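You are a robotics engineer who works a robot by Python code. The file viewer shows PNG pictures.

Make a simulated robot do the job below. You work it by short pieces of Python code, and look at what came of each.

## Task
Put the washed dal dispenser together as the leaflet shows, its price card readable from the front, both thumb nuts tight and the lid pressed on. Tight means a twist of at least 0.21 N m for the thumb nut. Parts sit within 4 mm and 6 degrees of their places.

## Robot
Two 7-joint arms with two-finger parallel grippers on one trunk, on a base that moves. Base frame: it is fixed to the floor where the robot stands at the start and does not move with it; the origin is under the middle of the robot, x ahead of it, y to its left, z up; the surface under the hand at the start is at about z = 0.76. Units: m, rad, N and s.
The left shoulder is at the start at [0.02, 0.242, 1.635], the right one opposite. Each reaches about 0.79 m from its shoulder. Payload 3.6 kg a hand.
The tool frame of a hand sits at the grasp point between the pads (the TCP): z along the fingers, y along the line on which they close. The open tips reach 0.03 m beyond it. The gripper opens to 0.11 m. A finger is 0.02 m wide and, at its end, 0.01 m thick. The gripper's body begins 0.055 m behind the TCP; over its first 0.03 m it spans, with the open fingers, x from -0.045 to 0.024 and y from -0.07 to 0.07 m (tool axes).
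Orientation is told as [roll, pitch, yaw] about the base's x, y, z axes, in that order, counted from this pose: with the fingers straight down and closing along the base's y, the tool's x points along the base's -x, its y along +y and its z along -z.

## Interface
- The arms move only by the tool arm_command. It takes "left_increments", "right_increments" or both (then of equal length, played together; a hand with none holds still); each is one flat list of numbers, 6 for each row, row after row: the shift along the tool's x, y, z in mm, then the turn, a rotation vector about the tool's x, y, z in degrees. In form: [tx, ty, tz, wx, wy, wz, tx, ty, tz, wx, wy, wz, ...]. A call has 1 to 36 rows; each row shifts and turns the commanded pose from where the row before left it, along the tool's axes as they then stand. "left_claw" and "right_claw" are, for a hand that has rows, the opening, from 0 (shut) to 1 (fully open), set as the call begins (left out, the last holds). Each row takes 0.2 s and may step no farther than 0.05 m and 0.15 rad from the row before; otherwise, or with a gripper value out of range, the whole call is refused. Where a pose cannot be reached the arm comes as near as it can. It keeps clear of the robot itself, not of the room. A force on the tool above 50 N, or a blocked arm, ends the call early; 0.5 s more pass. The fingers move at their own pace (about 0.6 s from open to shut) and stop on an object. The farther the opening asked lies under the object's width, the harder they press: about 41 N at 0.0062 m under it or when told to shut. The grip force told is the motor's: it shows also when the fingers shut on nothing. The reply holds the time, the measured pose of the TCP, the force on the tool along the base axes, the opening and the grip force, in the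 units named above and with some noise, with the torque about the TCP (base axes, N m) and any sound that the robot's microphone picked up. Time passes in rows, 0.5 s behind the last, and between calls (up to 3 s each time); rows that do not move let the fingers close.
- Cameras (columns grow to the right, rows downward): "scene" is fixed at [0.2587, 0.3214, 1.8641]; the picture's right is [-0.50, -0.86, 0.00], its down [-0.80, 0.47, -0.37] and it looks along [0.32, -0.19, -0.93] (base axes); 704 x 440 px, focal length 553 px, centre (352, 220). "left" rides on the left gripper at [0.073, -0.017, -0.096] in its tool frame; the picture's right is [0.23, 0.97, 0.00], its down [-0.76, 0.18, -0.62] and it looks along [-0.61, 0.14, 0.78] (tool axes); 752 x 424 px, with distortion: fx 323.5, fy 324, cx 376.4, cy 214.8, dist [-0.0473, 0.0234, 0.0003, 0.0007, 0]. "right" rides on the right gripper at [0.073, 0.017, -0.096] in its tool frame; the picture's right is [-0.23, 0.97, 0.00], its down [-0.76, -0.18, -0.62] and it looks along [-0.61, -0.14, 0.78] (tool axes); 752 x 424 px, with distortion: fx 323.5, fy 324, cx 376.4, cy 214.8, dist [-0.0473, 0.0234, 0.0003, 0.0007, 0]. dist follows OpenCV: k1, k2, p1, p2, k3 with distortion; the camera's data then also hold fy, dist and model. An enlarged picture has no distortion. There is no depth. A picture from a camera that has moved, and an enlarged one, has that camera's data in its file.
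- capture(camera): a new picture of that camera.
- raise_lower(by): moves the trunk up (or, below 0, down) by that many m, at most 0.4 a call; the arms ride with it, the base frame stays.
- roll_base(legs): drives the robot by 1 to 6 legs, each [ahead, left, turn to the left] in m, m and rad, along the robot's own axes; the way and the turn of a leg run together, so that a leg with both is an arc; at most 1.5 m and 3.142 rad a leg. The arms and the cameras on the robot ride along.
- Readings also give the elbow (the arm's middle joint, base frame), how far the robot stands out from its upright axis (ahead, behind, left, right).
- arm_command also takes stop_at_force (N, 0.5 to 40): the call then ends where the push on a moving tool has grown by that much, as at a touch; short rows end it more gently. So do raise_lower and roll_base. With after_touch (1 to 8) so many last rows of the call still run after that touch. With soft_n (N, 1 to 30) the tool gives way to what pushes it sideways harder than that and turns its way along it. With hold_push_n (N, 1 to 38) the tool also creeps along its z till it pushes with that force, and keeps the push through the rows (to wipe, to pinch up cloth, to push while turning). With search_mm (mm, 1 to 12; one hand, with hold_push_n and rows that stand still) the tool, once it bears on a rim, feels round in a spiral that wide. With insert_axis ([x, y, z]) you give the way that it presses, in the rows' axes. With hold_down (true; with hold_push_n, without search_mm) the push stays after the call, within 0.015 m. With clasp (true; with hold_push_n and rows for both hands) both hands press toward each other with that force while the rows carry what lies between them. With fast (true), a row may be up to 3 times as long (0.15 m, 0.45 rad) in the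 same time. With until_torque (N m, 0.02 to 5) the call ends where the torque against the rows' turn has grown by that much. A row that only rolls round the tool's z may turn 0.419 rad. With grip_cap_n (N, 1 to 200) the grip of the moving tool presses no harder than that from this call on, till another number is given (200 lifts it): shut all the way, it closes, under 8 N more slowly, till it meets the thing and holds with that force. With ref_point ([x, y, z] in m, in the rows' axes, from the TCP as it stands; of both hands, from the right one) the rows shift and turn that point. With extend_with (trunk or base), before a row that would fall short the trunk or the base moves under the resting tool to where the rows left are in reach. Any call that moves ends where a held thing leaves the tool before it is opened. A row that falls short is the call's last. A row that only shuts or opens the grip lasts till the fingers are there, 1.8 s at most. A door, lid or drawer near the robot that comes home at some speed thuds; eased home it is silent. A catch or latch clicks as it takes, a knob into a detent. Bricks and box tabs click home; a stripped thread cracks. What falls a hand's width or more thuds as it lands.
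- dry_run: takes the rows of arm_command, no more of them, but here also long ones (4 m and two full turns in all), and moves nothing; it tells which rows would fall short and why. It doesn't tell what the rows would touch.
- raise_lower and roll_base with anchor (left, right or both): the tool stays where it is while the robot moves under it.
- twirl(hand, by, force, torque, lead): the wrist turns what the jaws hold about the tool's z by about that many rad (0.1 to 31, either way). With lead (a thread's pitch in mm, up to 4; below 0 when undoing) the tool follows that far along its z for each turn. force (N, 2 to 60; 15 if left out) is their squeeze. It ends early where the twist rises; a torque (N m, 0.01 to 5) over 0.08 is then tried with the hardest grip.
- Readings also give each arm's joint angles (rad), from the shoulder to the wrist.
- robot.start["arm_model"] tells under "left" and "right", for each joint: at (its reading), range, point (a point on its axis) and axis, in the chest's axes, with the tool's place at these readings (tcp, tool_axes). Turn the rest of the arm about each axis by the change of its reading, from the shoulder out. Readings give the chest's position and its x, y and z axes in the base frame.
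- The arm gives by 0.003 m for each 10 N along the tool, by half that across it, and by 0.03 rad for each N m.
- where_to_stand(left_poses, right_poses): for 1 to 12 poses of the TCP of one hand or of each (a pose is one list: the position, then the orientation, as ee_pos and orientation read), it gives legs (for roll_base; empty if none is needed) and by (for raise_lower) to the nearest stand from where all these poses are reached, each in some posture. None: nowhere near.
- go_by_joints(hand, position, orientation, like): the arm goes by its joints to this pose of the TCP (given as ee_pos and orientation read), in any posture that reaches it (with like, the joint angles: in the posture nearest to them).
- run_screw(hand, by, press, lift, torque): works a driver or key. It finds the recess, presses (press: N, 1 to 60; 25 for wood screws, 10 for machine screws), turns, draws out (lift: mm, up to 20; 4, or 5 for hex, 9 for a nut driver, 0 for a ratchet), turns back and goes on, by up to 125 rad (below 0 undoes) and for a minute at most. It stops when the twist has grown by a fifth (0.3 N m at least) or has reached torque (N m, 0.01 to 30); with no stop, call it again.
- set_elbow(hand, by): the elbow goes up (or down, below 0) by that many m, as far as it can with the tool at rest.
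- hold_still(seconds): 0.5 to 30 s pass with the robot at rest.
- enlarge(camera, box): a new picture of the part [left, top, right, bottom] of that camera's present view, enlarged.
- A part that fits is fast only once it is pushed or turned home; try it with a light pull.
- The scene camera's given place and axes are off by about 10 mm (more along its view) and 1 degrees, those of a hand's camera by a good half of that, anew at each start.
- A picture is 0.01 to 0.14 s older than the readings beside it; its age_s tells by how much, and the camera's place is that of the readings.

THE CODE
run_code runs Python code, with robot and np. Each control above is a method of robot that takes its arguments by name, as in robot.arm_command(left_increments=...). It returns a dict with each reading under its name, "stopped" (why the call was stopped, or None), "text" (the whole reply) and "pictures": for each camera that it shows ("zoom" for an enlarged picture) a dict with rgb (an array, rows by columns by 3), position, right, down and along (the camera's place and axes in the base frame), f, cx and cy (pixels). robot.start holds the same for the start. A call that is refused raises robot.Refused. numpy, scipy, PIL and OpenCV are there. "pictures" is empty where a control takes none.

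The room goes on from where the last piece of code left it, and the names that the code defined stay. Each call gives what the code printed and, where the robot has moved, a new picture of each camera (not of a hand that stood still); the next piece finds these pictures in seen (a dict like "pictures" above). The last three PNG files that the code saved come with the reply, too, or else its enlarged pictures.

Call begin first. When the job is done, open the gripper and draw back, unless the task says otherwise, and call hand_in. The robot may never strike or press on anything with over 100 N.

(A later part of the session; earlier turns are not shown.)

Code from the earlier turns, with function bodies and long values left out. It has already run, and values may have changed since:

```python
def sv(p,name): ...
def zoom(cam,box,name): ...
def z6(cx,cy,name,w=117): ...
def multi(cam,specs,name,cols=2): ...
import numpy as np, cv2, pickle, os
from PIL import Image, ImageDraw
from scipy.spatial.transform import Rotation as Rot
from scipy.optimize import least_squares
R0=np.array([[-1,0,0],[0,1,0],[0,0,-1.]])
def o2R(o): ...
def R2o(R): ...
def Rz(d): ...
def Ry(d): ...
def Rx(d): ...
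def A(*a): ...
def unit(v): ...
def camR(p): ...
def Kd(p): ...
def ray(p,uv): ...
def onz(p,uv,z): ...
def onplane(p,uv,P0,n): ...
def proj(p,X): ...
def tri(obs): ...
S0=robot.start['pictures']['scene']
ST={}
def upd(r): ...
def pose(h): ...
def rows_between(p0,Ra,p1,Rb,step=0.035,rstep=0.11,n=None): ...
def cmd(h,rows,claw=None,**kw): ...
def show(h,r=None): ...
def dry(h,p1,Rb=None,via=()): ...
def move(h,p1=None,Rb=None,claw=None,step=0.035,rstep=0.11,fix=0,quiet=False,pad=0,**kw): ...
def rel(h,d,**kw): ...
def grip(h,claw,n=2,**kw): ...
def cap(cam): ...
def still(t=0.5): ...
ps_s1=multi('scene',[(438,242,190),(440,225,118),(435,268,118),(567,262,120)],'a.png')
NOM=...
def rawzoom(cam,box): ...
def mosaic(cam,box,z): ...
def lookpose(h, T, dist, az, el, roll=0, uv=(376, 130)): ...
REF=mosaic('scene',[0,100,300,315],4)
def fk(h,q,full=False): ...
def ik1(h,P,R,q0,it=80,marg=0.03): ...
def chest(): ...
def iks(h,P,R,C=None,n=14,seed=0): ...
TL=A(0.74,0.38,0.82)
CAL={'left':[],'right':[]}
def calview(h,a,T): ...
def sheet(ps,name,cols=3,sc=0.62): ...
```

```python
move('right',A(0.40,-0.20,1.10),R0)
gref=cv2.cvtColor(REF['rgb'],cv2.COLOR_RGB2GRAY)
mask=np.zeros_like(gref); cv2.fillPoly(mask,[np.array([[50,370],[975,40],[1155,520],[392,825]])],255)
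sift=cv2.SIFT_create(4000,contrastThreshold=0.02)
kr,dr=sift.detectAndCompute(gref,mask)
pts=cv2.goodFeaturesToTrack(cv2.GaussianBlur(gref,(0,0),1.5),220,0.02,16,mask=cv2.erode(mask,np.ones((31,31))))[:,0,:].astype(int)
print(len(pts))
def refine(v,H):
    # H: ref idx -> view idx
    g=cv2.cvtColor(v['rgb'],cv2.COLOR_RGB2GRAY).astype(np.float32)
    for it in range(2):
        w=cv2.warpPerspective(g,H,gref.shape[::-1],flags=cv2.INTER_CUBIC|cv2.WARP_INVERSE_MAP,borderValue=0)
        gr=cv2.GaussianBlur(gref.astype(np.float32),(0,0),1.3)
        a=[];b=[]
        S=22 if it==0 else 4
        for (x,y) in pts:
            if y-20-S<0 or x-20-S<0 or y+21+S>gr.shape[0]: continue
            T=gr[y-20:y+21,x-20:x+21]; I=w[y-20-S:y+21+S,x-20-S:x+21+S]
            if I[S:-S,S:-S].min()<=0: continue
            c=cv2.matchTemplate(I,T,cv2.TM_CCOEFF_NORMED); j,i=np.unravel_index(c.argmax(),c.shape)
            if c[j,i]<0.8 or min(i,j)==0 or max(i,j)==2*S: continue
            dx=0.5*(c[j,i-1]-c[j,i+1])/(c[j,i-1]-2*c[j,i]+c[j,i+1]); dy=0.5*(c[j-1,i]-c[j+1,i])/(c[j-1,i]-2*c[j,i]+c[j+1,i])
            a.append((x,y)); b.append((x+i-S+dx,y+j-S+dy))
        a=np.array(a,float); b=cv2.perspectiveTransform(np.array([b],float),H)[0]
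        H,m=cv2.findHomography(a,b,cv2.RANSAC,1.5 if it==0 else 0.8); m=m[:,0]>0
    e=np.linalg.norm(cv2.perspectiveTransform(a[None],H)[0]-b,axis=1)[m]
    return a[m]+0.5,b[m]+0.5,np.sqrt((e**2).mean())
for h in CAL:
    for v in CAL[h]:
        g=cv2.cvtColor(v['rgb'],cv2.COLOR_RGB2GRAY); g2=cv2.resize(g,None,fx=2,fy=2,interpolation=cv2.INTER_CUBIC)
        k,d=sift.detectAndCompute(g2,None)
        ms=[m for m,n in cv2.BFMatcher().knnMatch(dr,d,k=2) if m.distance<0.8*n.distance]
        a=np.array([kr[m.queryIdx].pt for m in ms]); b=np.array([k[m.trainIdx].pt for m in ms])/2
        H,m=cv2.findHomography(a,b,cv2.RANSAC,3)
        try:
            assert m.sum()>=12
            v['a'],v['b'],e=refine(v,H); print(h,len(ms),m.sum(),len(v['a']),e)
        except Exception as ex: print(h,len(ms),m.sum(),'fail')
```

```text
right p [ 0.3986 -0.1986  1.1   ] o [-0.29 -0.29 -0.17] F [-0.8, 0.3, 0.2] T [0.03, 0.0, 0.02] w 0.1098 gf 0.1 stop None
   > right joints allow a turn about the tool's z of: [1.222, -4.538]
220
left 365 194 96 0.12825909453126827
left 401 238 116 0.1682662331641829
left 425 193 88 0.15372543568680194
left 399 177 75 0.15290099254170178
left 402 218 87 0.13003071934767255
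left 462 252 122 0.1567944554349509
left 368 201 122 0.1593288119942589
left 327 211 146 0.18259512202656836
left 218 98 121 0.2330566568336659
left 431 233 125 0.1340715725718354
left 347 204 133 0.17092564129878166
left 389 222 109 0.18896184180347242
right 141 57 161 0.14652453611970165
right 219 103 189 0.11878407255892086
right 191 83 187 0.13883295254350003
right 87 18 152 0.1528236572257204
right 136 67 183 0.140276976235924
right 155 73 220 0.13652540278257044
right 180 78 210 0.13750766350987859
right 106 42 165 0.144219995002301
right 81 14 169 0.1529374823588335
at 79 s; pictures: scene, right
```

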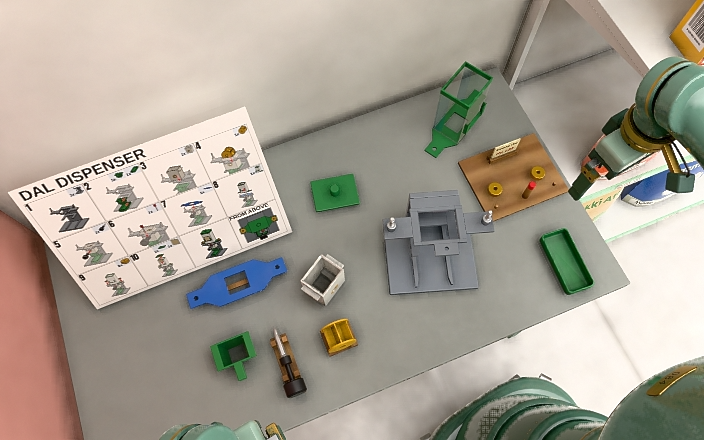

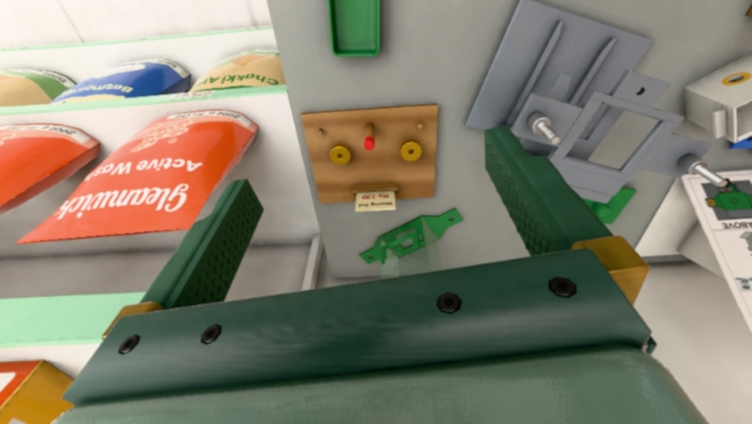

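```python
def corr(p,x):
    q=dict(p); R=camR(p); q['position']=np.array(p['position'])+R@x[:3]; R2=R@Rot.from_rotvec(x[3:6]).as_matrix()
    q['right'],q['down'],q['along']=R2.T
    if len(x)>6:
        q['f']=p['f']*(1+x[6])
        if 'fy' in p: q['fy']=p['fy']*(1+x[6])
    return q
def rays(p,uv):
    n=np.c_[(uv[:,0]-p['cx'])/p['f'],(uv[:,1]-p['cy'])/p['f'],np.ones(len(uv))]@camR(p).T; return n
def pj(p,X):
    Xc=(X-p['position'])@camR(p); return np.c_[Xc[:,0]/Xc[:,2]*p['f']+p['cx'],Xc[:,1]/Xc[:,2]*p['f']+p['cy']]
def resid(x,detail=False,usef=0):
    s=corr(REF,np.r_[x[0:6],x[21]*usef]); n=unit([x[18],x[19],1]); P0=A(0.74,0.38,x[20]); out=[]
    for h,xx in(('left',np.r_[x[6:12],x[22]*usef]),('right',np.r_[x[12:18],x[23]*usef])):
        for v in CAL[h]:
            d=rays(s,v['a']); X=s['position']+d*((P0-s['position'])@n/(d@n))[:,None]
            e=pj(corr(v,xx),X)-v['b']; out.append(e.ravel()/np.sqrt(len(e)/30))
            if detail: print(h,e.mean(0),e.std(0))
    out.append(x[0:3]/0.02*0.3);out.append(x[21:]*0.01)
    return np.concatenate(out)
x0=np.zeros(24); x0[18:21]=[-1.0,0.15,0.82]
for usef in(0,1):
    sol=least_squares(resid,x0,x_scale=0.01,kwargs=dict(usef=usef)); x=sol.x
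    print('cost',sol.cost,'rms',np.sqrt((sol.fun**2).mean()))
    cov=np.linalg.inv(sol.jac.T@sol.jac); sd=np.sqrt(np.diag(cov))*0.5
    for i,nm in((0,'scene'),(6,'left'),(12,'right')): print(nm,x[i:i+3]*1000,np.degrees(x[i+3:i+6]),'sd',sd[i:i+3]*1000,np.degrees(sd[i+3:i+6]))
    print(x[18:])
    if usef==0: XC=x.copy(); resid(x,True)
```

```text
cost 571.6320746607906 rms 0.4380493528538536
scene [ 0.6962  7.9344 -8.1089] [ 0.3518 -0.8006  0.9416] sd [0.8537 0.9305 1.5414] [0.0543 0.0431 0.0532]
left [0.9608 1.3376 0.7755] [ 0.5048 -0.146  -0.0694] sd [0.1391 0.1844 0.5814] [0.0162 0.0224 0.0585]
right [  3.8583   5.2025 -16.4481] [ 0.364   0.3168 -0.3316] sd [0.2949 0.3216 0.8593] [0.0257 0.0327 0.0644]
[-1.7231  0.2413  0.8107  0.      0.      0.    ]
left [1.1765 0.991 ] [0.2312 0.1242]
left [0.6872 2.5967] [0.4985 0.8821]
left [-0.7177 -1.5748] [0.3173 0.4716]
left [ 0.7272 -0.2991] [0.3465 0.5029]
left [-0.3994 -0.1023] [0.2492 0.1469]
left [ 0.5717 -0.5549] [0.4321 0.2964]
left [-1.2843  0.7582] [0.3723 0.2682]
left [-0.434  -0.4757] [0.8649 0.331 ]
left [0.0858 0.5311] [0.374  0.2737]
left [-0.2114  0.0222] [0.7058 0.2491]
left [ 0.4106 -0.1759] [0.1743 0.2377]
left [-0.7885 -1.7755] [0.4432 0.3341]
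right [0.2249 1.3208] [0.2098 0.2123]
right [0.0026 0.1574] [0.4323 0.4243]
right [-0.2333  0.798 ] [0.3742 0.3325]
right [ 0.2567 -1.4443] [0.3544 0.281 ]
right [-0.7817  1.4425] [0.1469 0.1883]
right [ 0.263  -0.6722] [0.1233 0.3863]
right [ 0.9413 -1.2971] [0.3053 0.2731]
right [-0.3503  0.3755] [0.1146 0.2938]
right [-0.2445 -0.7074] [0.172  0.2742]
cost 562.3877908311658 rms 0.4344929062050606
scene [  6.5125   6.1724 -26.3059] [ 0.2606 -0.9421  0.9682] sd [1.3896 1.1906 4.6278] [0.0678 0.0631 0.0546]
left [1.0104 1.5361 0.4625] [ 0.371  -0.1666 -0.0077] sd [0.1407 0.1908 0.5906] [0.0228 0.0234 0.0621]
right [  3.9917   5.7622 -20.1725] [ 0.2561  0.3051 -0.2927] sd [0.2989 0.3876 1.4574] [0.0352 0.0337 0.0694]
[-1.7211  0.2402  0.8109  0.0071 -0.0111 -0.0052]
at 79 s; pictures: none, as the robot has not moved
```

```python
QL=[[0.25,0.48,-0.07,1.41,0.96,-1.34,0.29],[0.16,0.28,0.24,1.42,1.1,-1.22,0.97],[0.56,0.06,0.06,1.05,0.41,-1.26,1.52],[1.03,0.12,-0.15,0.22,0.48,-1.13,0.74],[0.62,0.33,0,0.98,0.87,-1.56,0.22],[0.27,0.59,-0.33,1.49,0.61,-1.27,-0.44],
[0.18,0.77,-0.07,1.32,1.33,-1.21,-0.58],[-0.28,0.74,0.13,2.09,1.12,-1.44,0.62],[0.47,-0.03,-0.34,1.31,0.26,-1.75,1.6],[0.49,0.04,0.05,1.66,0.85,-2.35,1.19],[0.08,-0.04,0.75,1.4,1.42,-1.24,0.79],[0.23,0.3,0.34,1.45,1.15,-1.62,0.5]]
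QR=[[0.52,-0.18,-0.52,1.33,0.84,-1.6,0.12],[0.5,-0.18,-0.8,1.26,0.74,-1.22,0.88],[0.46,-0.01,-0.57,1.33,1.23,-1.24,0.81],[1.1,-0.22,-0.6,0.28,1.41,-1.31,-0.32],[0.78,-0.02,-1.03,1.25,0.8,-1.34,-0.2],[0.5,0.17,-1.31,1.8,0.23,-1.57,0.04],[0.14,-0.05,-0.88,1.97,0.52,-1.75,0.76],[0.74,-0.01,-0.62,1.39,1.18,-1.85,0.08],[0.92,-0.09,-0.62,0.77,1.14,-1.37,-0.72]]
for h,Q in(('left',QL),('right',QR)):
    for v,q in zip(CAL[h],Q): v['q']=np.array(q)
# per-view free pose, with shared leaflet shape
s=corr(REF,XC[:6])
def leafpts(a,nn):
    n=unit([nn[0],nn[1],1]); P0=A(0.74,0.38,XC[20]); d=rays(s,a); return s['position']+d*((P0-s['position'])@n/(d@n))[:,None]
def pnp(v,nn):
    X=leafpts(v['a'],nn)
    so=least_squares(lambda x:(pj(corr(v,x),X)-v['b']).ravel(),np.zeros(6),x_scale=0.01); return so
so=least_squares(lambda nn:np.concatenate([pnp(v,nn).fun for h in CAL for v in CAL[h]]),XC[18:20],diff_step=1e-3)
print(so.x,XC[18:20],np.sqrt((so.fun**2).mean()))
NN=so.x
for h in CAL:
    for v in CAL[h]:
        o=pnp(v,NN); v['d']=o.x
        cv_=np.sqrt(np.diag(np.linalg.inv(o.jac.T@o.jac)))*0.12
        # check of the reported camera place against the TCP reading
        print(h,np.round(o.x[:3]*1000,1),np.round(np.degrees(o.x[3:]),2),round(np.sqrt((o.fun**2).mean()),3),np.round(cv_[:3]*1000,1),np.round(v['R'].T@(v['position']-v['tcp'])*1000,1))
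```

```text
[-1.7307  0.2373] [-1.7231  0.2413] 0.11148381039476772
left [0.7 1.6 0.3] [ 0.43 -0.02 -0.  ] 0.094 [0.1 0.4 0.1] [ 73.3 -19.  -96.1]
left [0.3 4.6 2.6] [ 0.73 -0.06 -0.03] 0.139 [0.2 0.2 0. ] [ 75.9 -17.7 -96. ]
left [-0.7  2.6  1.5] [0.83 0.01 0.03] 0.111 [0.1 0.1 0. ] [ 73.  -17.3 -96.7]
left [0.2 2.5 2. ] [0.74 0.01 0.02] 0.106 [0.1 0.1 0. ] [ 72.8 -18.8 -95. ]
left [-0.2  1.   0.4] [ 0.45 -0.04  0.03] 0.094 [0.1 0.3 0.1] [ 72.3 -17.2 -95.6]
left [-1.9  0.1  0.1] [0.4 0.2 0.2] 0.118 [0.2 0.2 0.1] [ 71.2 -18.5 -95. ]
left [-1.4  1.3  0.1] [ 0.43 -0.04  0.18] 0.121 [0.2 0.3 0.1] [ 73.4 -18.  -95.7]
left [-0.6  1.3 -3.1] [ 0.49 -0.07  0.07] 0.124 [0.2 0.4 0.1] [ 72.4 -17.6 -94. ]
left [-0.1  2.2 -0.2] [ 0.53 -0.01 -0.04] 0.165 [0.1 0.1 0.1] [ 72.3 -18.7 -96.3]
left [-0.7  2.2 -1.7] [ 0.55  0.03 -0.07] 0.099 [0.2 0.2 0.1] [ 72.  -17.3 -95. ]
left [0.9 3.9 1.1] [ 0.8  -0.15  0.05] 0.126 [0.2 0.2 0.1] [ 73.5 -17.9 -96.3]
left [-0.2  0.6 -0.6] [ 0.54 -0.09  0.05] 0.146 [0.2 0.4 0.1] [ 72.2 -16.8 -95.1]
right [  5.1   1.3 -17.9] [-0.12  0.26 -0.5 ] 0.105 [0.1 0.1 0.1] [ 72.8  15.9 -95.4]
right [  4.1  -0.2 -16. ] [-0.15  0.35 -0.44] 0.086 [0.1 0.1 0.1] [ 71.9  16.2 -97.3]
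right [  4.4   1.7 -18. ] [-0.04  0.28 -0.44] 0.099 [0.1 0.1 0.1] [ 72.9  15.3 -95.7]
right [  4.3   1.1 -16.3] [ 0.11  0.35 -0.61] 0.11 [0.1 0.1 0.1] [ 73.3  17.2 -96.1]
right [  5.4   2.9 -17.7] [ 0.02  0.15 -0.59] 0.099 [0.1 0.1 0.1] [ 72.5  16.9 -94.7]
right [  6.3   2.1 -18.3] [ 0.15  0.18 -0.45] 0.097 [0.1 0.1 0.1] [ 74.3  16.9 -96.5]
right [  3.7   1.  -20.2] [ 0.12  0.43 -0.44] 0.1 [0.2 0.2 0.1] [ 71.2  16.2 -96.1]
right [  5.2   1.9 -18.9] [ 0.03  0.21 -0.46] 0.103 [0.1 0.1 0.1] [ 71.7  16.6 -96. ]
right [  4.9   2.  -16.9] [ 0.14  0.24 -0.51] 0.109 [0.1 0.1 0.1] [ 73.1  17.1 -96.7]
at 79 s; pictures: none, as the robot has not moved
```

```python
VS=[(h,v) for h in CAL for v in CAL[h]]
for h,v in VS:
    o=pnp(v,NN); v['est']=corr(v,o.x); v['cov']=np.linalg.inv(o.jac.T@o.jac)*0.25**2
PC=A(0.74,0.38,XC[20])
def fitHE(wt,sp=0.0007,sr=np.radians(0.05),verbose=False):
    def f(x,detail=False):
        Rw=Rot.from_rotvec(x[3:6]).as_matrix(); out=[]
        for h,v in VS:
            xx=x[7:13] if h=='left' else x[13:19]
            pe=PC+x[:3]+(1+x[6])*Rw@(v['est']['position']-PC); Re=Rw@camR(v['est'])
            v2=dict(v); v2['position']=(1-wt)*np.array(v['position'])+wt*(v['tcp']+v['R']@NOM[h][0])
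            c=corr(v2,xx); Rc=camR(c)
            e=np.r_[Rc.T@(pe-c['position']),Rot.from_matrix(Rc.T@Re).as_rotvec()]
            C=v['cov']+np.diag([sp**2]*3+[sr**2]*3)
            out.append(e if detail else np.linalg.solve(np.linalg.cholesky(C),e))
        return np.array(out) if detail else np.concatenate(out)
    so=least_squares(f,np.zeros(19),x_scale=0.01); E=f(so.x,True)
    sd=np.sqrt(np.diag(np.linalg.inv(so.jac.T@so.jac)))
    print('wt',wt,'chi',np.sqrt((so.fun**2).mean()),'res mm',E[:,:3].std(0)*1000,'deg',np.degrees(E[:,3:].std(0)),'scale',so.x[6],sd[6])
    for i,nm in((7,'left'),(13,'right')): print('   ',nm,so.x[i:i+3]*1000,np.degrees(so.x[i+3:i+6]),'sd',sd[i:i+3]*1000,np.degrees(sd[i+3:i+6]))
    if verbose: print(np.c_[E[:,:3]*1000,np.degrees(E[:,3:])].round(2))
    return so.x
for wt in(0,0.5,1): xh=fitHE(wt,verbose=wt==0.5)
```

```text
wt 0 chi 0.990099828017019 res mm [0.5093 0.6613 0.6143] deg [0.0793 0.0688 0.0464] scale -0.021441818915745807 0.0028941027454124552
    left [-1.1452  0.492   9.4869] [0.6831 0.0469 0.1699] sd [0.2975 0.5119 1.4552] [0.0239 0.0256 0.0429]
    right [ 4.2545 -1.0785 -4.7635] [ 0.0814  0.2834 -0.2866] sd [0.3633 0.6413 1.9324] [0.0251 0.0284 0.0437]
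wt 0.5 chi 0.9003358523592685 res mm [0.3188 0.5135 0.3842] deg [0.0791 0.069  0.0464] scale -0.018738965521561075 0.002894168874354864
    left [-1.4235  0.8734  8.4156] [0.6836 0.0424 0.1797] sd [0.2975 0.5119 1.4552] [0.0239 0.0256 0.0429]
    right [ 4.2639 -0.3609 -6.1874] [ 0.0758  0.2786 -0.2786] sd [0.3633 0.6413 1.9324] [0.0251 0.0284 0.0437]
[[ 0.68  0.18 -0.66 -0.06 -0.02 -0.06]
 [ 0.11  0.8   0.67  0.04  0.05 -0.03]
 [-0.35  0.24 -0.58  0.09  0.07  0.05]
 [ 0.11  0.31  0.23  0.14  0.08  0.03]
 [ 0.47 -0.16 -0.51 -0.04 -0.02 -0.03]
 [-0.   -1.19  0.12 -0.12 -0.01  0.06]
 [-0.04  0.09  0.36 -0.02 -0.15  0.02]
 [-0.21 -0.46  0.12 -0.   -0.07  0.01]
 [-0.11  0.2   0.04 -0.11  0.01  0.01]
 [-0.51  0.06  0.16 -0.02  0.09 -0.07]
 [ 0.26 -0.06 -0.02  0.01 -0.07  0.04]
 [-0.12 -1.05 -0.13 -0.02  0.    0.01]
 [-0.12 -0.14 -0.07 -0.12  0.01  0.  ]
 [ 0.15 -0.2   0.59 -0.09  0.01  0.02]
 [ 0.19  0.15 -0.37 -0.01 -0.09  0.03]
 [-0.08 -0.63  0.69  0.1   0.1  -0.11]
 [ 0.1   0.73 -0.11 -0.08 -0.08 -0.08]
 [ 0.35 -0.66 -0.57  0.05 -0.06  0.06]
 [-0.83  0.53 -0.19  0.16  0.14  0.04]
 [-0.02  0.45  0.07 -0.02 -0.02  0.05]
 [-0.02 -0.11  0.15  0.03 -0.   -0.  ]]
wt 1 chi 0.9549090453182447 res mm [0.3566 0.6087 0.5548] deg [0.0789 0.0693 0.0465] scale -0.01603410262507444 0.002894234385975754
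    left [-1.7018  1.2553  7.3434] [0.6841 0.0379 0.1896] sd [0.2975 0.5119 1.4553] [0.0239 0.0256 0.0429]
    right [ 4.2736  0.3567 -7.6127] [ 0.0702  0.2738 -0.2707] sd [0.3633 0.6413 1.9325] [0.0251 0.0284 0.0436]
at 79 s; pictures: none, as the robot has not moved
```

```python
xh=fitHE(0.5)
HE={'left':xh[7:13].copy(),'right':xh[13:19].copy()}
def toolcam(p,h,he=None):
    q=dict(p); q['position']=NOM[h][0]; q['right'],q['down'],q['along']=NOM[h][1].T
    return corr(q,HE[h] if he is None else he)
def rect(p,O,U,V,ur,vr,res):
    us=np.arange(ur[0],ur[1],res*np.sign(ur[1]-ur[0])); vs=np.arange(vr[0],vr[1],res*np.sign(vr[1]-vr[0]))
    X=O+us[None,:,None]*U+vs[:,None,None]*V
    X=X.reshape(-1,3)
    uv=(proj(p,X) if 'dist' in p else pj(p,X)).reshape(len(vs),len(us),2).astype(np.float32)-0.5
    return cv2.remap(np.asarray(p['rgb']).astype(np.uint8),uv[...,0],uv[...,1],cv2.INTER_CUBIC)
def grid(im,ur,vr,res,st=0.01,col=(255,255,0),lab=True):
    im=im.copy(); ov=im.copy()
    for r_,ax in((ur,0),(vr,1)):
        for k in range(int(np.ceil(min(r_)/st)),int(np.floor(max(r_)/st))+1):
            c=int(round(abs(k*st-r_[0])/res))
            if ax==0: cv2.line(ov,(c,0),(c,im.shape[0]),col,1)
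            else: cv2.line(ov,(0,c),(im.shape[1],c),col,1)
    im=cv2.addWeighted(ov,0.35,im,0.65,0)
    if lab:
      for r_,ax in((ur,0),(vr,1)):
        for k in range(int(np.ceil(min(r_)/st)),int(np.floor(max(r_)/st))+1):
            c=int(round(abs(k*st-r_[0])/res))
            cv2.putText(im,'%g'%round(k*st*1000,1),(c+2,12) if ax==0 else (2,c-2),cv2.FONT_HERSHEY_SIMPLEX,0.4,(255,0,255),1,cv2.LINE_AA)
    return im
PAD={}
for h in('left','right'):
    w=ST[h+'_grip_width']
    for sgn in(-1,1):
        c=toolcam(dict(f=323.5,cx=376.4,cy=214.8),h)
        uv=pj(c,np.array([[0,sgn*w/2,0.008]]))[0]
        PAD[h,sgn]=(rawzoom(h,[uv[0]-140,uv[1]-79,uv[0]+140,uv[1]+79]),w)
def padsheet(PAD,name):
    ims=[]
    for (h,sgn,*_),(p,w) in PAD.items():
        im=rect(toolcam(p,h),A(0,sgn*w/2,0),A(1,0,0),A(0,0,1),(-0.017,0.017),(0.036,-0.02),0.0001)
        im=np.clip(im.astype(float)*2,0,255).astype(np.uint8)
        ims.append(grid(im,(-0.017,0.017),(0.036,-0.02),0.0001))
    Image.fromarray(np.hstack(ims)).save(name)
padsheet(PAD,'a.png'); sheet([p for p,w in PAD.values()],'b.png',2,0.9)
```

```text
wt 0.5 chi 0.9003358523592685 res mm [0.3188 0.5135 0.3842] deg [0.0791 0.069  0.0464] scale -0.018738965521561075 0.002894168874354864
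    left [-1.4235  0.8734  8.4156] [0.6836 0.0424 0.1797] sd [0.2975 0.5119 1.4552] [0.0239 0.0256 0.0429]
    right [ 4.2639 -0.3609 -6.1874] [ 0.0758  0.2786 -0.2786] sd [0.3633 0.6413 1.9324] [0.0251 0.0284 0.0437]
at 79 s; pictures: a.png, b.png
```

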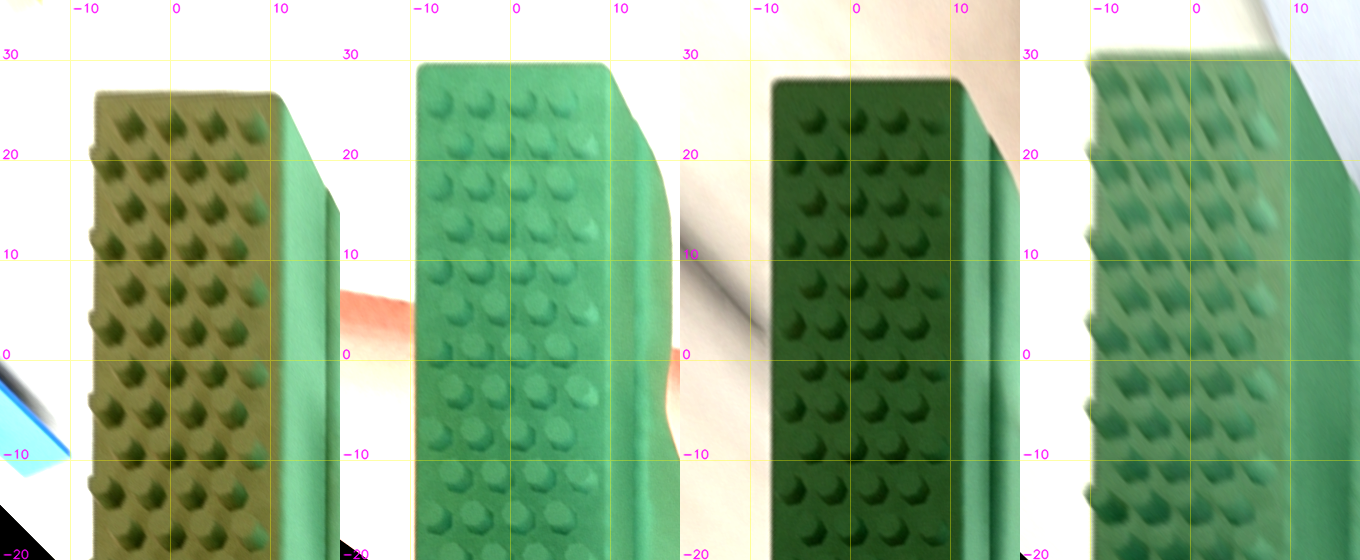

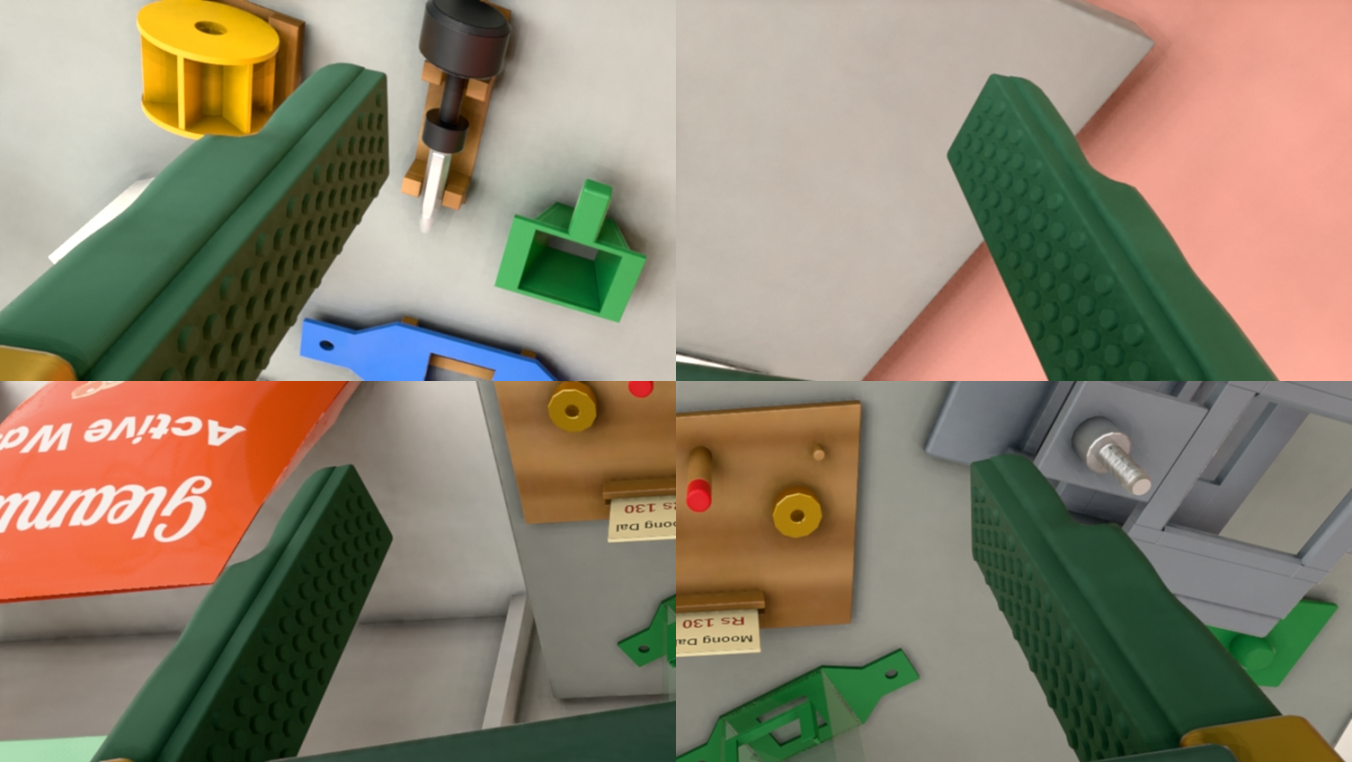

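```python
obs={('left',-1):((-7.6,26.8),(10.8,26.6)),('left',1):((-9.4,29.7),(9.6,29.7)),('right',-1):((-7.9,28.1),(10.9,28.1)),('right',1):((-10,31),(9.3,31))}
UV={}
for (h,s_),cs in obs.items():
    p,w=PAD[h,s_]
    UV[h,s_]=pj(toolcam(p,h),np.array([[c[0]/1000,s_*w/2,c[1]/1000] for c in cs]))
def f(x):
    a,zt,e=x[6:9]; out=[]
    for (h,s_),uv in UV.items():
        p,w=PAD[h,s_]; he=HE[h].copy(); he[:3]+=x[:3] if h=='left' else x[3:6]
        out+=list((pj(toolcam(p,h,he),np.array([[-a,s_*(w/2+e),zt],[a,s_*(w/2+e),zt]]))-uv).ravel()/1.0)
    out+=list(x[:6]/A(.35,.55,1.5,.4,.65,1.9)*1000)+[(zt-0.030)/0.0005,(e-0.0004)/0.0004]
    return np.array(out)
so=least_squares(f,np.r_[np.zeros(6),0.0095,0.03,0.0004],x_scale=0.001); print(so.x*1000,so.fun.round(1))
```

```text
[ 0.4315 -0.0967  0.396   0.7275  0.1279  0.1309  9.4847 29.9559  0.4323] [ 0.1  0.2  0.5 -1.1 -0.   0.4 -0.1  0.6  0.1  0.2  0.4  0.7  0.2 -0.8  0.2  0.   1.2 -0.2  0.3  1.8  0.2  0.1 -0.1  0.1]
at 79 s; pictures: none, as the robot has not moved
```

```python
HE['left'][:3]+=so.x[:3]; HE['right'][:3]+=so.x[3:6]
# scene pose from the scale-corrected leaflet
Rw=Rot.from_rotvec(xh[3:6]).as_matrix()
pe=PC+xh[:3]+(1+xh[6])*Rw@(s['position']-PC); Re=Rw@camR(s)
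HE['scene']=np.r_[camR(REF).T@(pe-REF['position']),Rot.from_matrix(camR(REF).T@Re).as_rotvec()]
print({k:(v[:3]*1000,np.degrees(v[3:])) for k,v in HE.items()})
def fixp(p,cam):
    q=dict(p); q['rgb']=np.asarray(p['rgb']).astype(np.uint8)
    q['raw']={k:np.array(p[k]) for k in('position','right','down','along')}; q['cam']=cam
    if cam!='scene':
        P,R=pose(cam); alt=P+R@NOM[cam][0]
        if np.linalg.norm(alt-np.array(p['position']))<0.004: q['position']=0.5*(np.array(p['position'])+alt)
        else: print('camera place and TCP differ',alt-np.array(p['position']))
        q['tcp']=P;q['R']=R
    return corr(q,HE[cam])
def camnow(cam):
    if cam=='scene': return corr({k:S0[k] for k in('position','right','down','along','f','cx','cy')},HE['scene'])
    P,R=pose(cam); c=toolcam(dict(f=323.5,cx=376.4,cy=214.8),cam)
    c['position']=P+R@c['position']; c['right'],c['down'],c['along']=(R@camR(c)).T
    return c
def shot(cam,T,half,name=None):
    c=camnow(cam); W,H=(704,440) if cam=='scene' else (752,424)
    uv=pj(c,np.array([T],float))[0]; d=(np.array(T)-c['position'])@c['along']
    w=min(max(2*half/d*c['f'],W/7),W); hh=w*H/W
    x=min(max(uv[0]-w/2,0),W-w); y=min(max(uv[1]-hh/2,0),H-hh)
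    p=fixp(rawzoom(cam,[x,y,x+w,y+hh]),cam)
    if name: sv(p,name)
    return p
def bigshot(cam,T,half,z,aspect=0.75):
    c=camnow(cam); W,H=(704,440) if cam=='scene' else (752,424)
    uv=pj(c,np.array([T],float))[0]; d=(np.array(T)-c['position'])@c['along']
    w=half/d*c['f']; hh=w*aspect
    return fixp(mosaic(cam,[max(uv[0]-w,0),max(uv[1]-hh,0),min(uv[0]+w,W),min(uv[1]+hh,H)],z),cam)
def look(h,T,*a,**kw):
    p,R=lookpose(h,T,*a,**kw); t=dry(h,p,R)
    if 'every row' not in t: print('skip',a,p,t[:160]); return False
    move(h,p,R,quiet=True); still(0.6); print('at',pose(h)[0],np.degrees(ST[h+'_orientation']).round(1),'elbow',ST[h+'_elbow']); return True
TS=A(0.50,0.01,0.86)
for a in [(0.36,-26,50,0),(0.36,-26,30,0),(0.33,-26,70,0),(0.38,-60,45,0),(0.36,-26,20,0)]:
    p,R=lookpose('left',TS,*a); print(a,p,np.degrees(R2o(R)),dry('left',p,R)[:140])
```

```text
{'left': (array([-0.992 ,  0.7767,  8.8117]), array([0.6836, 0.0424, 0.1797])), 'right': (array([ 4.9914, -0.233 , -6.0565]), array([ 0.0758,  0.2786, -0.2786])), 'scene': (array([-5.1231,  4.3754, 12.0354]), array([ 0.1214, -0.7728,  0.976 ]))}
(0.36, -26, 50, 0) [0.383  0.0741 1.064 ] [ -4.1679 -16.7546 -28.1525] every row is in reach
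(0.36, -26, 30, 0) [0.3275 0.1011 1.0061] [ -3.2494 -36.7381 -28.5722] every row is in reach
(0.33, -26, 70, 0) [0.4621 0.0355 1.069 ] [ -4.9051   3.2321 -28.0643] every row is in reach
(0.38, -60, 45, 0) [0.4231 0.1557 1.0657] [ -3.9659 -21.751  -62.2191] every row is in reach
(0.36, -26, 20, 0) [0.3074 0.1109 0.97  ] [ -2.598  -46.7264 -29.0074] every row is in reach
at 79 s; pictures: scene
```

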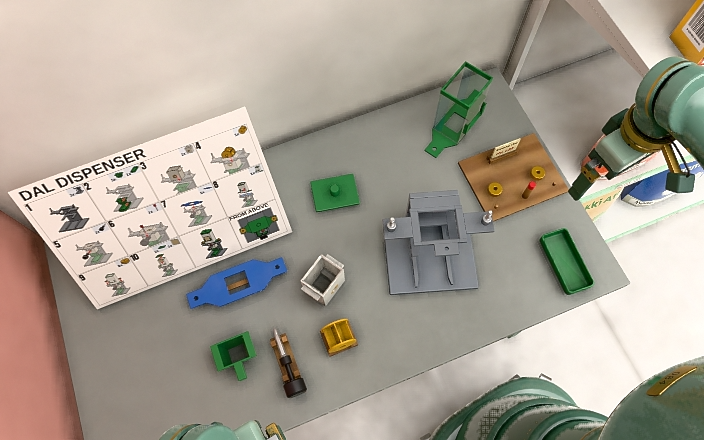

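```python
V={}
for nm,a in [('sL',(0.38,-65,40,0)),('sF',(0.36,-26,22,0)),('sT',(0.33,-26,65,0))]:
    if look('left',TS,*a,uv=(376,125)):
        V[nm]=bigshot('left',TS,0.135,3.6,0.95); sv(V[nm],nm+'.png'); print(V[nm]['rgb'].shape)
```

```text
at [0.4311 0.1754 1.0519] [ -3.8 -27.7 -66.9] elbow [0.1231, 0.2996, 1.1901]
(832, 891, 3)
at [0.3096 0.1101 0.9789] [ -2.2 -45.3 -29.3] elbow [-0.083, 0.2144, 1.1856]
(867, 930, 3)
at [0.4469 0.0432 1.0645] [ -4.9  -2.5 -28. ] elbow [0.1854, 0.1798, 1.2207]
(931, 1024, 3)
at 88 s; pictures: scene, left, sL.png, sF.png, sT.png
```

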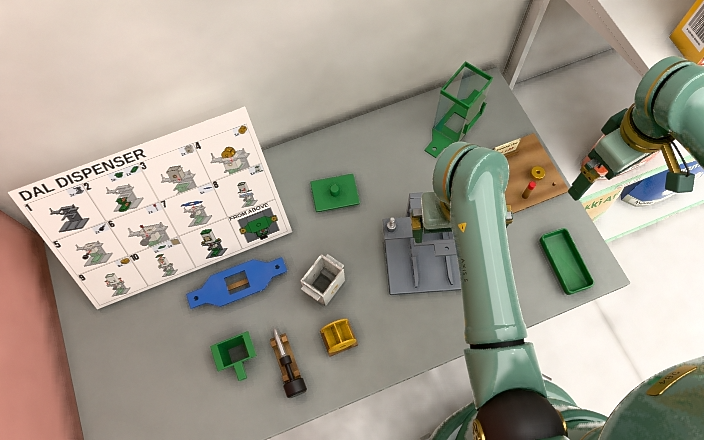

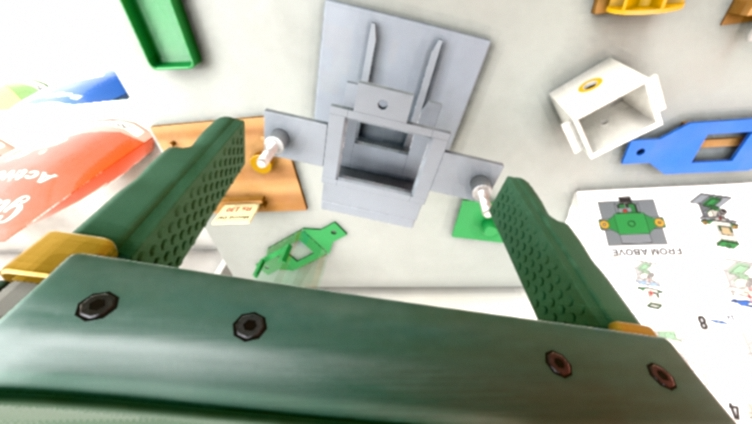

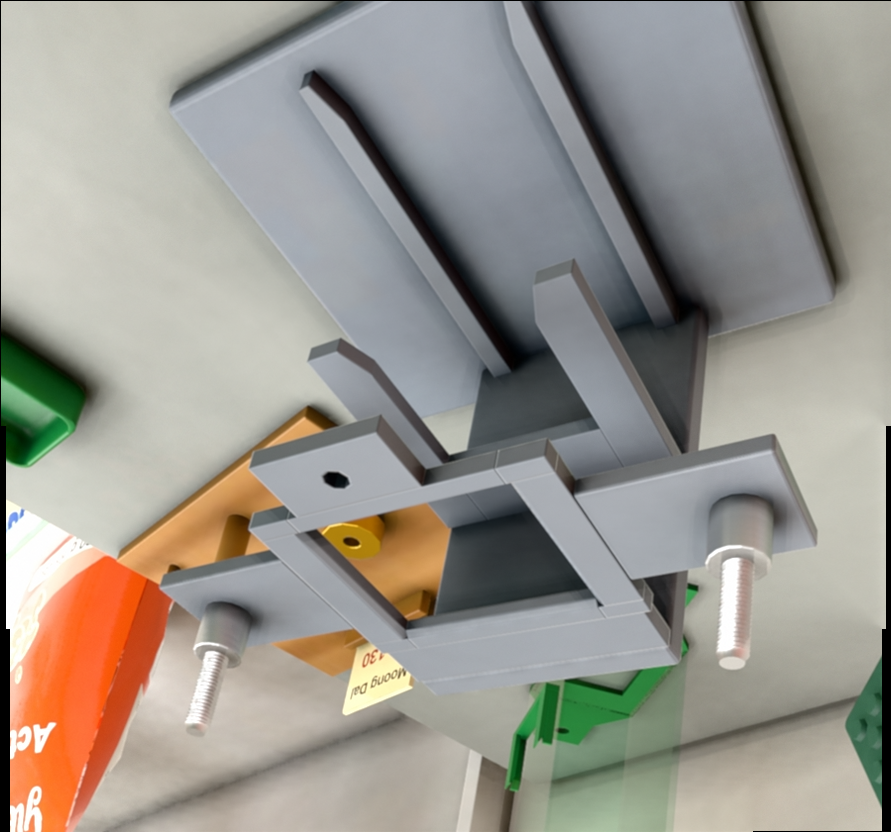

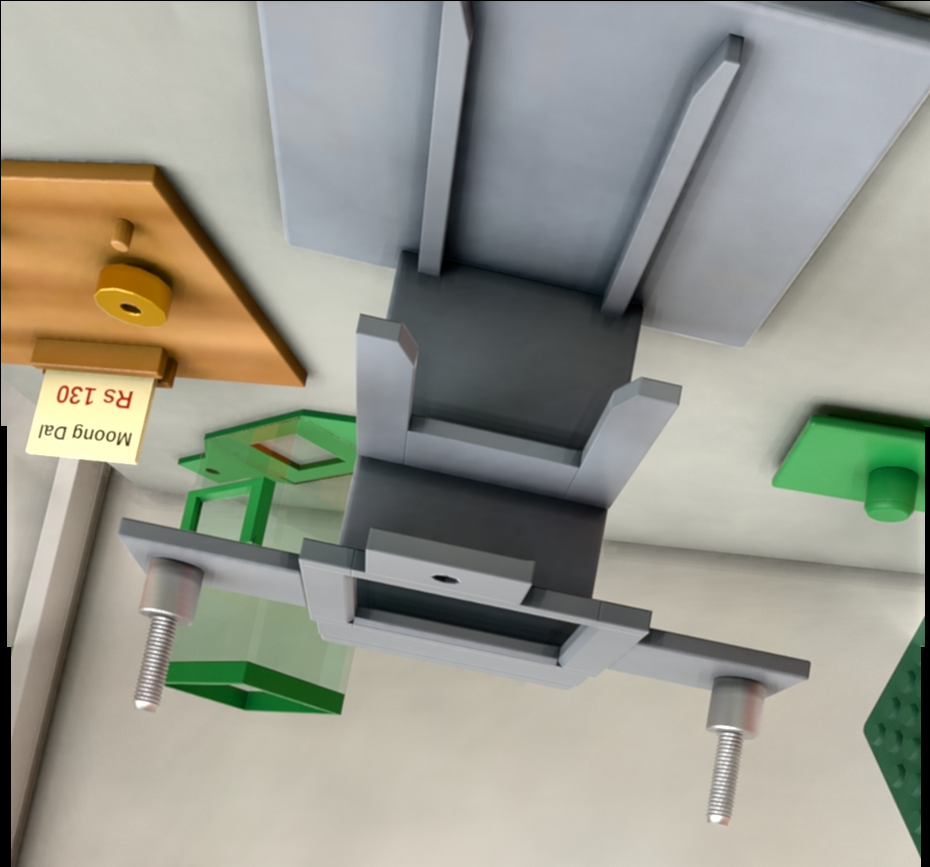

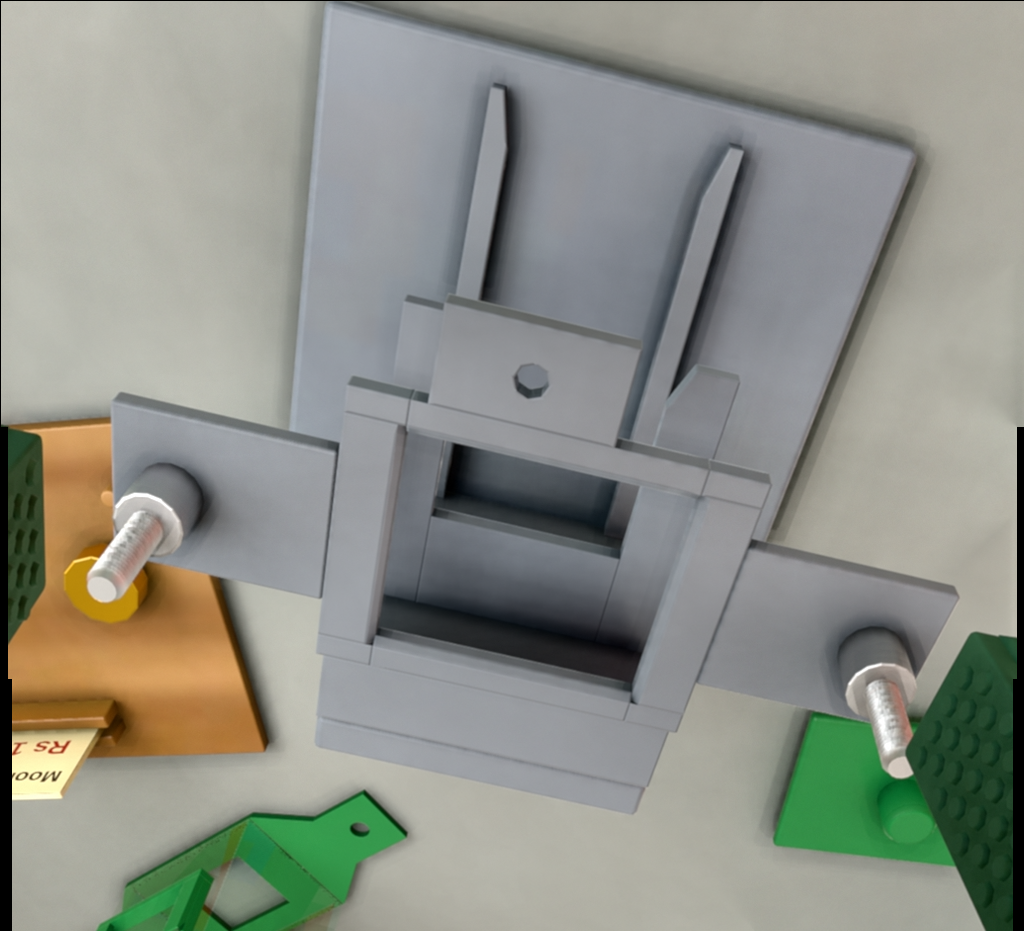

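```python
def T3(**kw):
    return tri([(V[k],uv) for k,uv in kw.items()])
SP={}
for nm,kw in dict(
 studL=dict(sL=(733,662),sF=(717,821),sT=(900,767)),
 studR=dict(sL=(196,731),sF=(146,707),sT=(103,588)),
 pin=dict(sL=(336,480),sF=(446,579),sT=(531,381)),
 earL=dict(sL=(776,451),sF=(809,675),sT=(958,599)),
 earR=dict(sL=(161,586),sF=(119,532),sT=(112,402)),
 tabL=dict(sL=(378,432),sF=(533,580),sT=(640,350)),
 tabR=dict(sL=(250,467),sF=(366,548),sT=(445,304)),
 forkL=dict(sL=(574,276),sF=(680,402),sT=(739,381)),
 forkR=dict(sL=(308,361),sF=(357,333),sT=(404,303)),
 fbR=dict(sF=(408,431),sT=(433,516)),
 fbL=dict(sL=(600,429),sF=(579,467),sT=(619,559)),
 railL=dict(sF=(735,57),sT=(736,150)),
 railR=dict(sL=(306,87),sT=(498,90)),
 frL=dict(sL=(546,455),sF=(651,627),sT=(770,484)),
 frR=dict(sL=(249,528),sF=(300,555),sT=(348,387)),
 baseFR=dict(sL=(170,108),sT=(327,8)),
 baseBL=dict(sL=(833,298),sF=(743,346)),
 ).items():
    SP[nm],e=T3(**kw); print(nm,SP[nm],e)
d=SP['earL']-SP['earR']; print(np.degrees(np.arctan2(-d[0],d[1])),np.linalg.norm(d))
d=SP['studL']-SP['studR']; print(np.degrees(np.arctan2(-d[0],d[1])),np.linalg.norm(d))
YAW=np.degrees(np.arctan2(-d[0],d[1])); SO=(SP['studL']+SP['studR'])/2; SO[2]=0
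def toS(X): return (np.array(X)-SO)@Rz(YAW)
def frS(X): return SO+np.array(X,float)@Rz(YAW).T
for k,v in SP.items(): print(k,(toS(v)*1000).round(1))
```

```text
studL [0.5453 0.0927 0.9588] [0.79 0.65 0.52]
studR [ 0.468  -0.0593  0.9586] [0.81 0.58 0.39]
pin [0.4613 0.0297 0.9161] [0.6  0.43 0.35]
earL [0.5345 0.1138 0.9145] [1.01 0.77 0.63]
earR [ 0.4449 -0.0628  0.9144] [0.46 0.32 0.33]
tabL [0.4607 0.0532 0.915 ] [0.82 0.6  0.31]
tabR [0.4419 0.0163 0.9154] [0.24 0.37 0.43]
forkL [0.4972 0.0727 0.8496] [1.43 0.77 0.84]
forkR [ 0.456  -0.0084  0.8501] [0.33 0.31 0.42]
fbR [ 0.5157 -0.0194  0.8503] [0.62 0.62]
fbL [0.5415 0.0311 0.8502] [0.68 0.54 0.55]
railL [0.4563 0.0828 0.7767] [0.14 0.14]
railR [0.4241 0.0194 0.7792] [0.08 0.08]
frL [0.4962 0.0754 0.9148] [0.96 0.71 0.36]
frR [ 0.4534 -0.0096  0.915 ] [0.75 0.58 0.67]
baseFR [ 0.3929 -0.0242  0.7695] [0.42 0.42]
baseBL [0.6111 0.0624 0.7688] [0.1 0.1]
-26.91745465473385 0.1980675361895522
-26.96554939297346 0.17051901826692434
studL [ -0.   85.3 958.8]
studR [ -0.  -85.3 958.6]
pin [-46.3  -9.  916.1]
earL [-19.2  99.1 914.5]
earR [-19.  -98.9 914.4]
tabL [-57.5  11.7 915. ]
tabR [-57.5 -29.8 915.4]
forkL [-33.8  45.6 849.6]
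forkR [-33.8 -45.4 850.1]
fbR [ 24.4 -28.1 850.3]
fbL [ 24.6  28.6 850.2]
railL [-74.8  36.  776.7]
railR [-74.8 -35.1 779.2]
frL [-35.9  47.6 914.8]
frR [-35.5 -47.6 915. ]
baseFR [-82.8 -88.  769.5]
baseBL [ 72.3  88.1 768.8]
at 88 s; pictures: none, as the robot has not moved
```

```python
sobs=[(ps_s1[1],'studL',(67,185)),(ps_s1[1],'studR',(653,145)),(ps_s1[1],'pin',(392,360)),(ps_s1[1],'earL',(22,302)),(ps_s1[1],'earR',(677,256)),(ps_s1[1],'tabL',(325,402)),(ps_s1[1],'tabR',(465,392)),(ps_s1[1],'frL',(199,341)),(ps_s1[1],'frR',(514,318)),(ps_s1[2],'railL',(240,330)),(ps_s1[2],'railR',(453,315)),(ps_s1[2],'baseFR',(609,337))]
La=pts[::8].astype(float)+0.5; LX=PC+xh[:3]+(1+xh[6])*(leafpts(La,NN)-PC)@Rw.T
def f(x):
    out=[(pj(corr(p,x),SP[k][None])[0]-uv)/p['f']*1000 for p,k,uv in sobs]
    out.append(((pj(corr(REF,x),LX)-La)/REF['f']*1000*0.6).ravel())
    return np.concatenate(out)
print(f(HE['scene'])[:24].round(1))
so=least_squares(f,HE['scene'],x_scale=0.01); print(so.x[:3]*1000,np.degrees(so.x[3:]),so.fun.round(1)); HE['scene']=so.x
TP=A(0.49,0.33,0.79)
if look('left',TP,0.36,-8,45,0,uv=(376,125)):
    V['ch1']=shot('left',A(0.515,0.43,0.785),0.07); V['sh1']=shot('left',A(0.45,0.35,0.79),0.10); V['ro1']=shot('left',A(0.435,0.25,0.79),0.07); V['ho1']=shot('left',A(0.55,0.215,0.80),0.09)
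def quad(keys,name,cols=2):
    ims=[]
    for k in keys:
        im=V[k]['rgb']; c=np.zeros((440,752,3),np.uint8); c[:min(440,im.shape[0]),:min(752,im.shape[1])]=im[:440,:752]; ims.append(c)
    while len(ims)%cols: ims.append(np.zeros_like(ims[0]))
    Image.fromarray(np.vstack([np.hstack(ims[i:i+cols]) for i in range(0,len(ims),cols)])).save(name)
quad(['ch1','sh1','ro1','ho1'],'a.png')
```

```text
[2.1 1.2 0.9 1.3 1.3 1.3 1.4 1.2 0.9 1.4 1.9 1.2 1.6 1.2 1.3 1.5 1.6 1.5 1.3 1.4 1.3 0.8 1.3 0.2]
[-3.0916  9.3444  9.8353] [ 0.3559 -0.8265  1.0658] [ 0.7  0.  -0.8 -0.1 -0.1  0.1  0.2  0.2 -0.7  0.1  0.6 -0.1  0.2 -0.2 -0.   0.4  0.1  0.2  0.4  0.6  0.3 -0.   0.3 -0.7  0.1 -0.1  0.1 -0.1 -0.2 -0.   0.3
 -0.1  0.  -0.  -0.1 -0.  -0.1 -0.  -0.1 -0.   0.2 -0.1  0.1 -0.1  0.1 -0.1  0.1 -0.1 -0.1 -0.  -0.3 -0.  -0.  -0.  -0.3 -0.  -0.2 -0.   0.1 -0.  -0.2 -0.
  0.2 -0.1 -0.4 -0.  -0.3 -0.  -0.4 -0.  -0.4 -0.   0.1 -0.1 -0.2 -0.  -0.1 -0.  -0.1 -0. ]
at [0.3459 0.3585 0.9857] [ -3.6 -23.  -10. ] elbow [-0.0132, 0.3817, 1.2026]
at 91 s; pictures: scene, left, a.png
```

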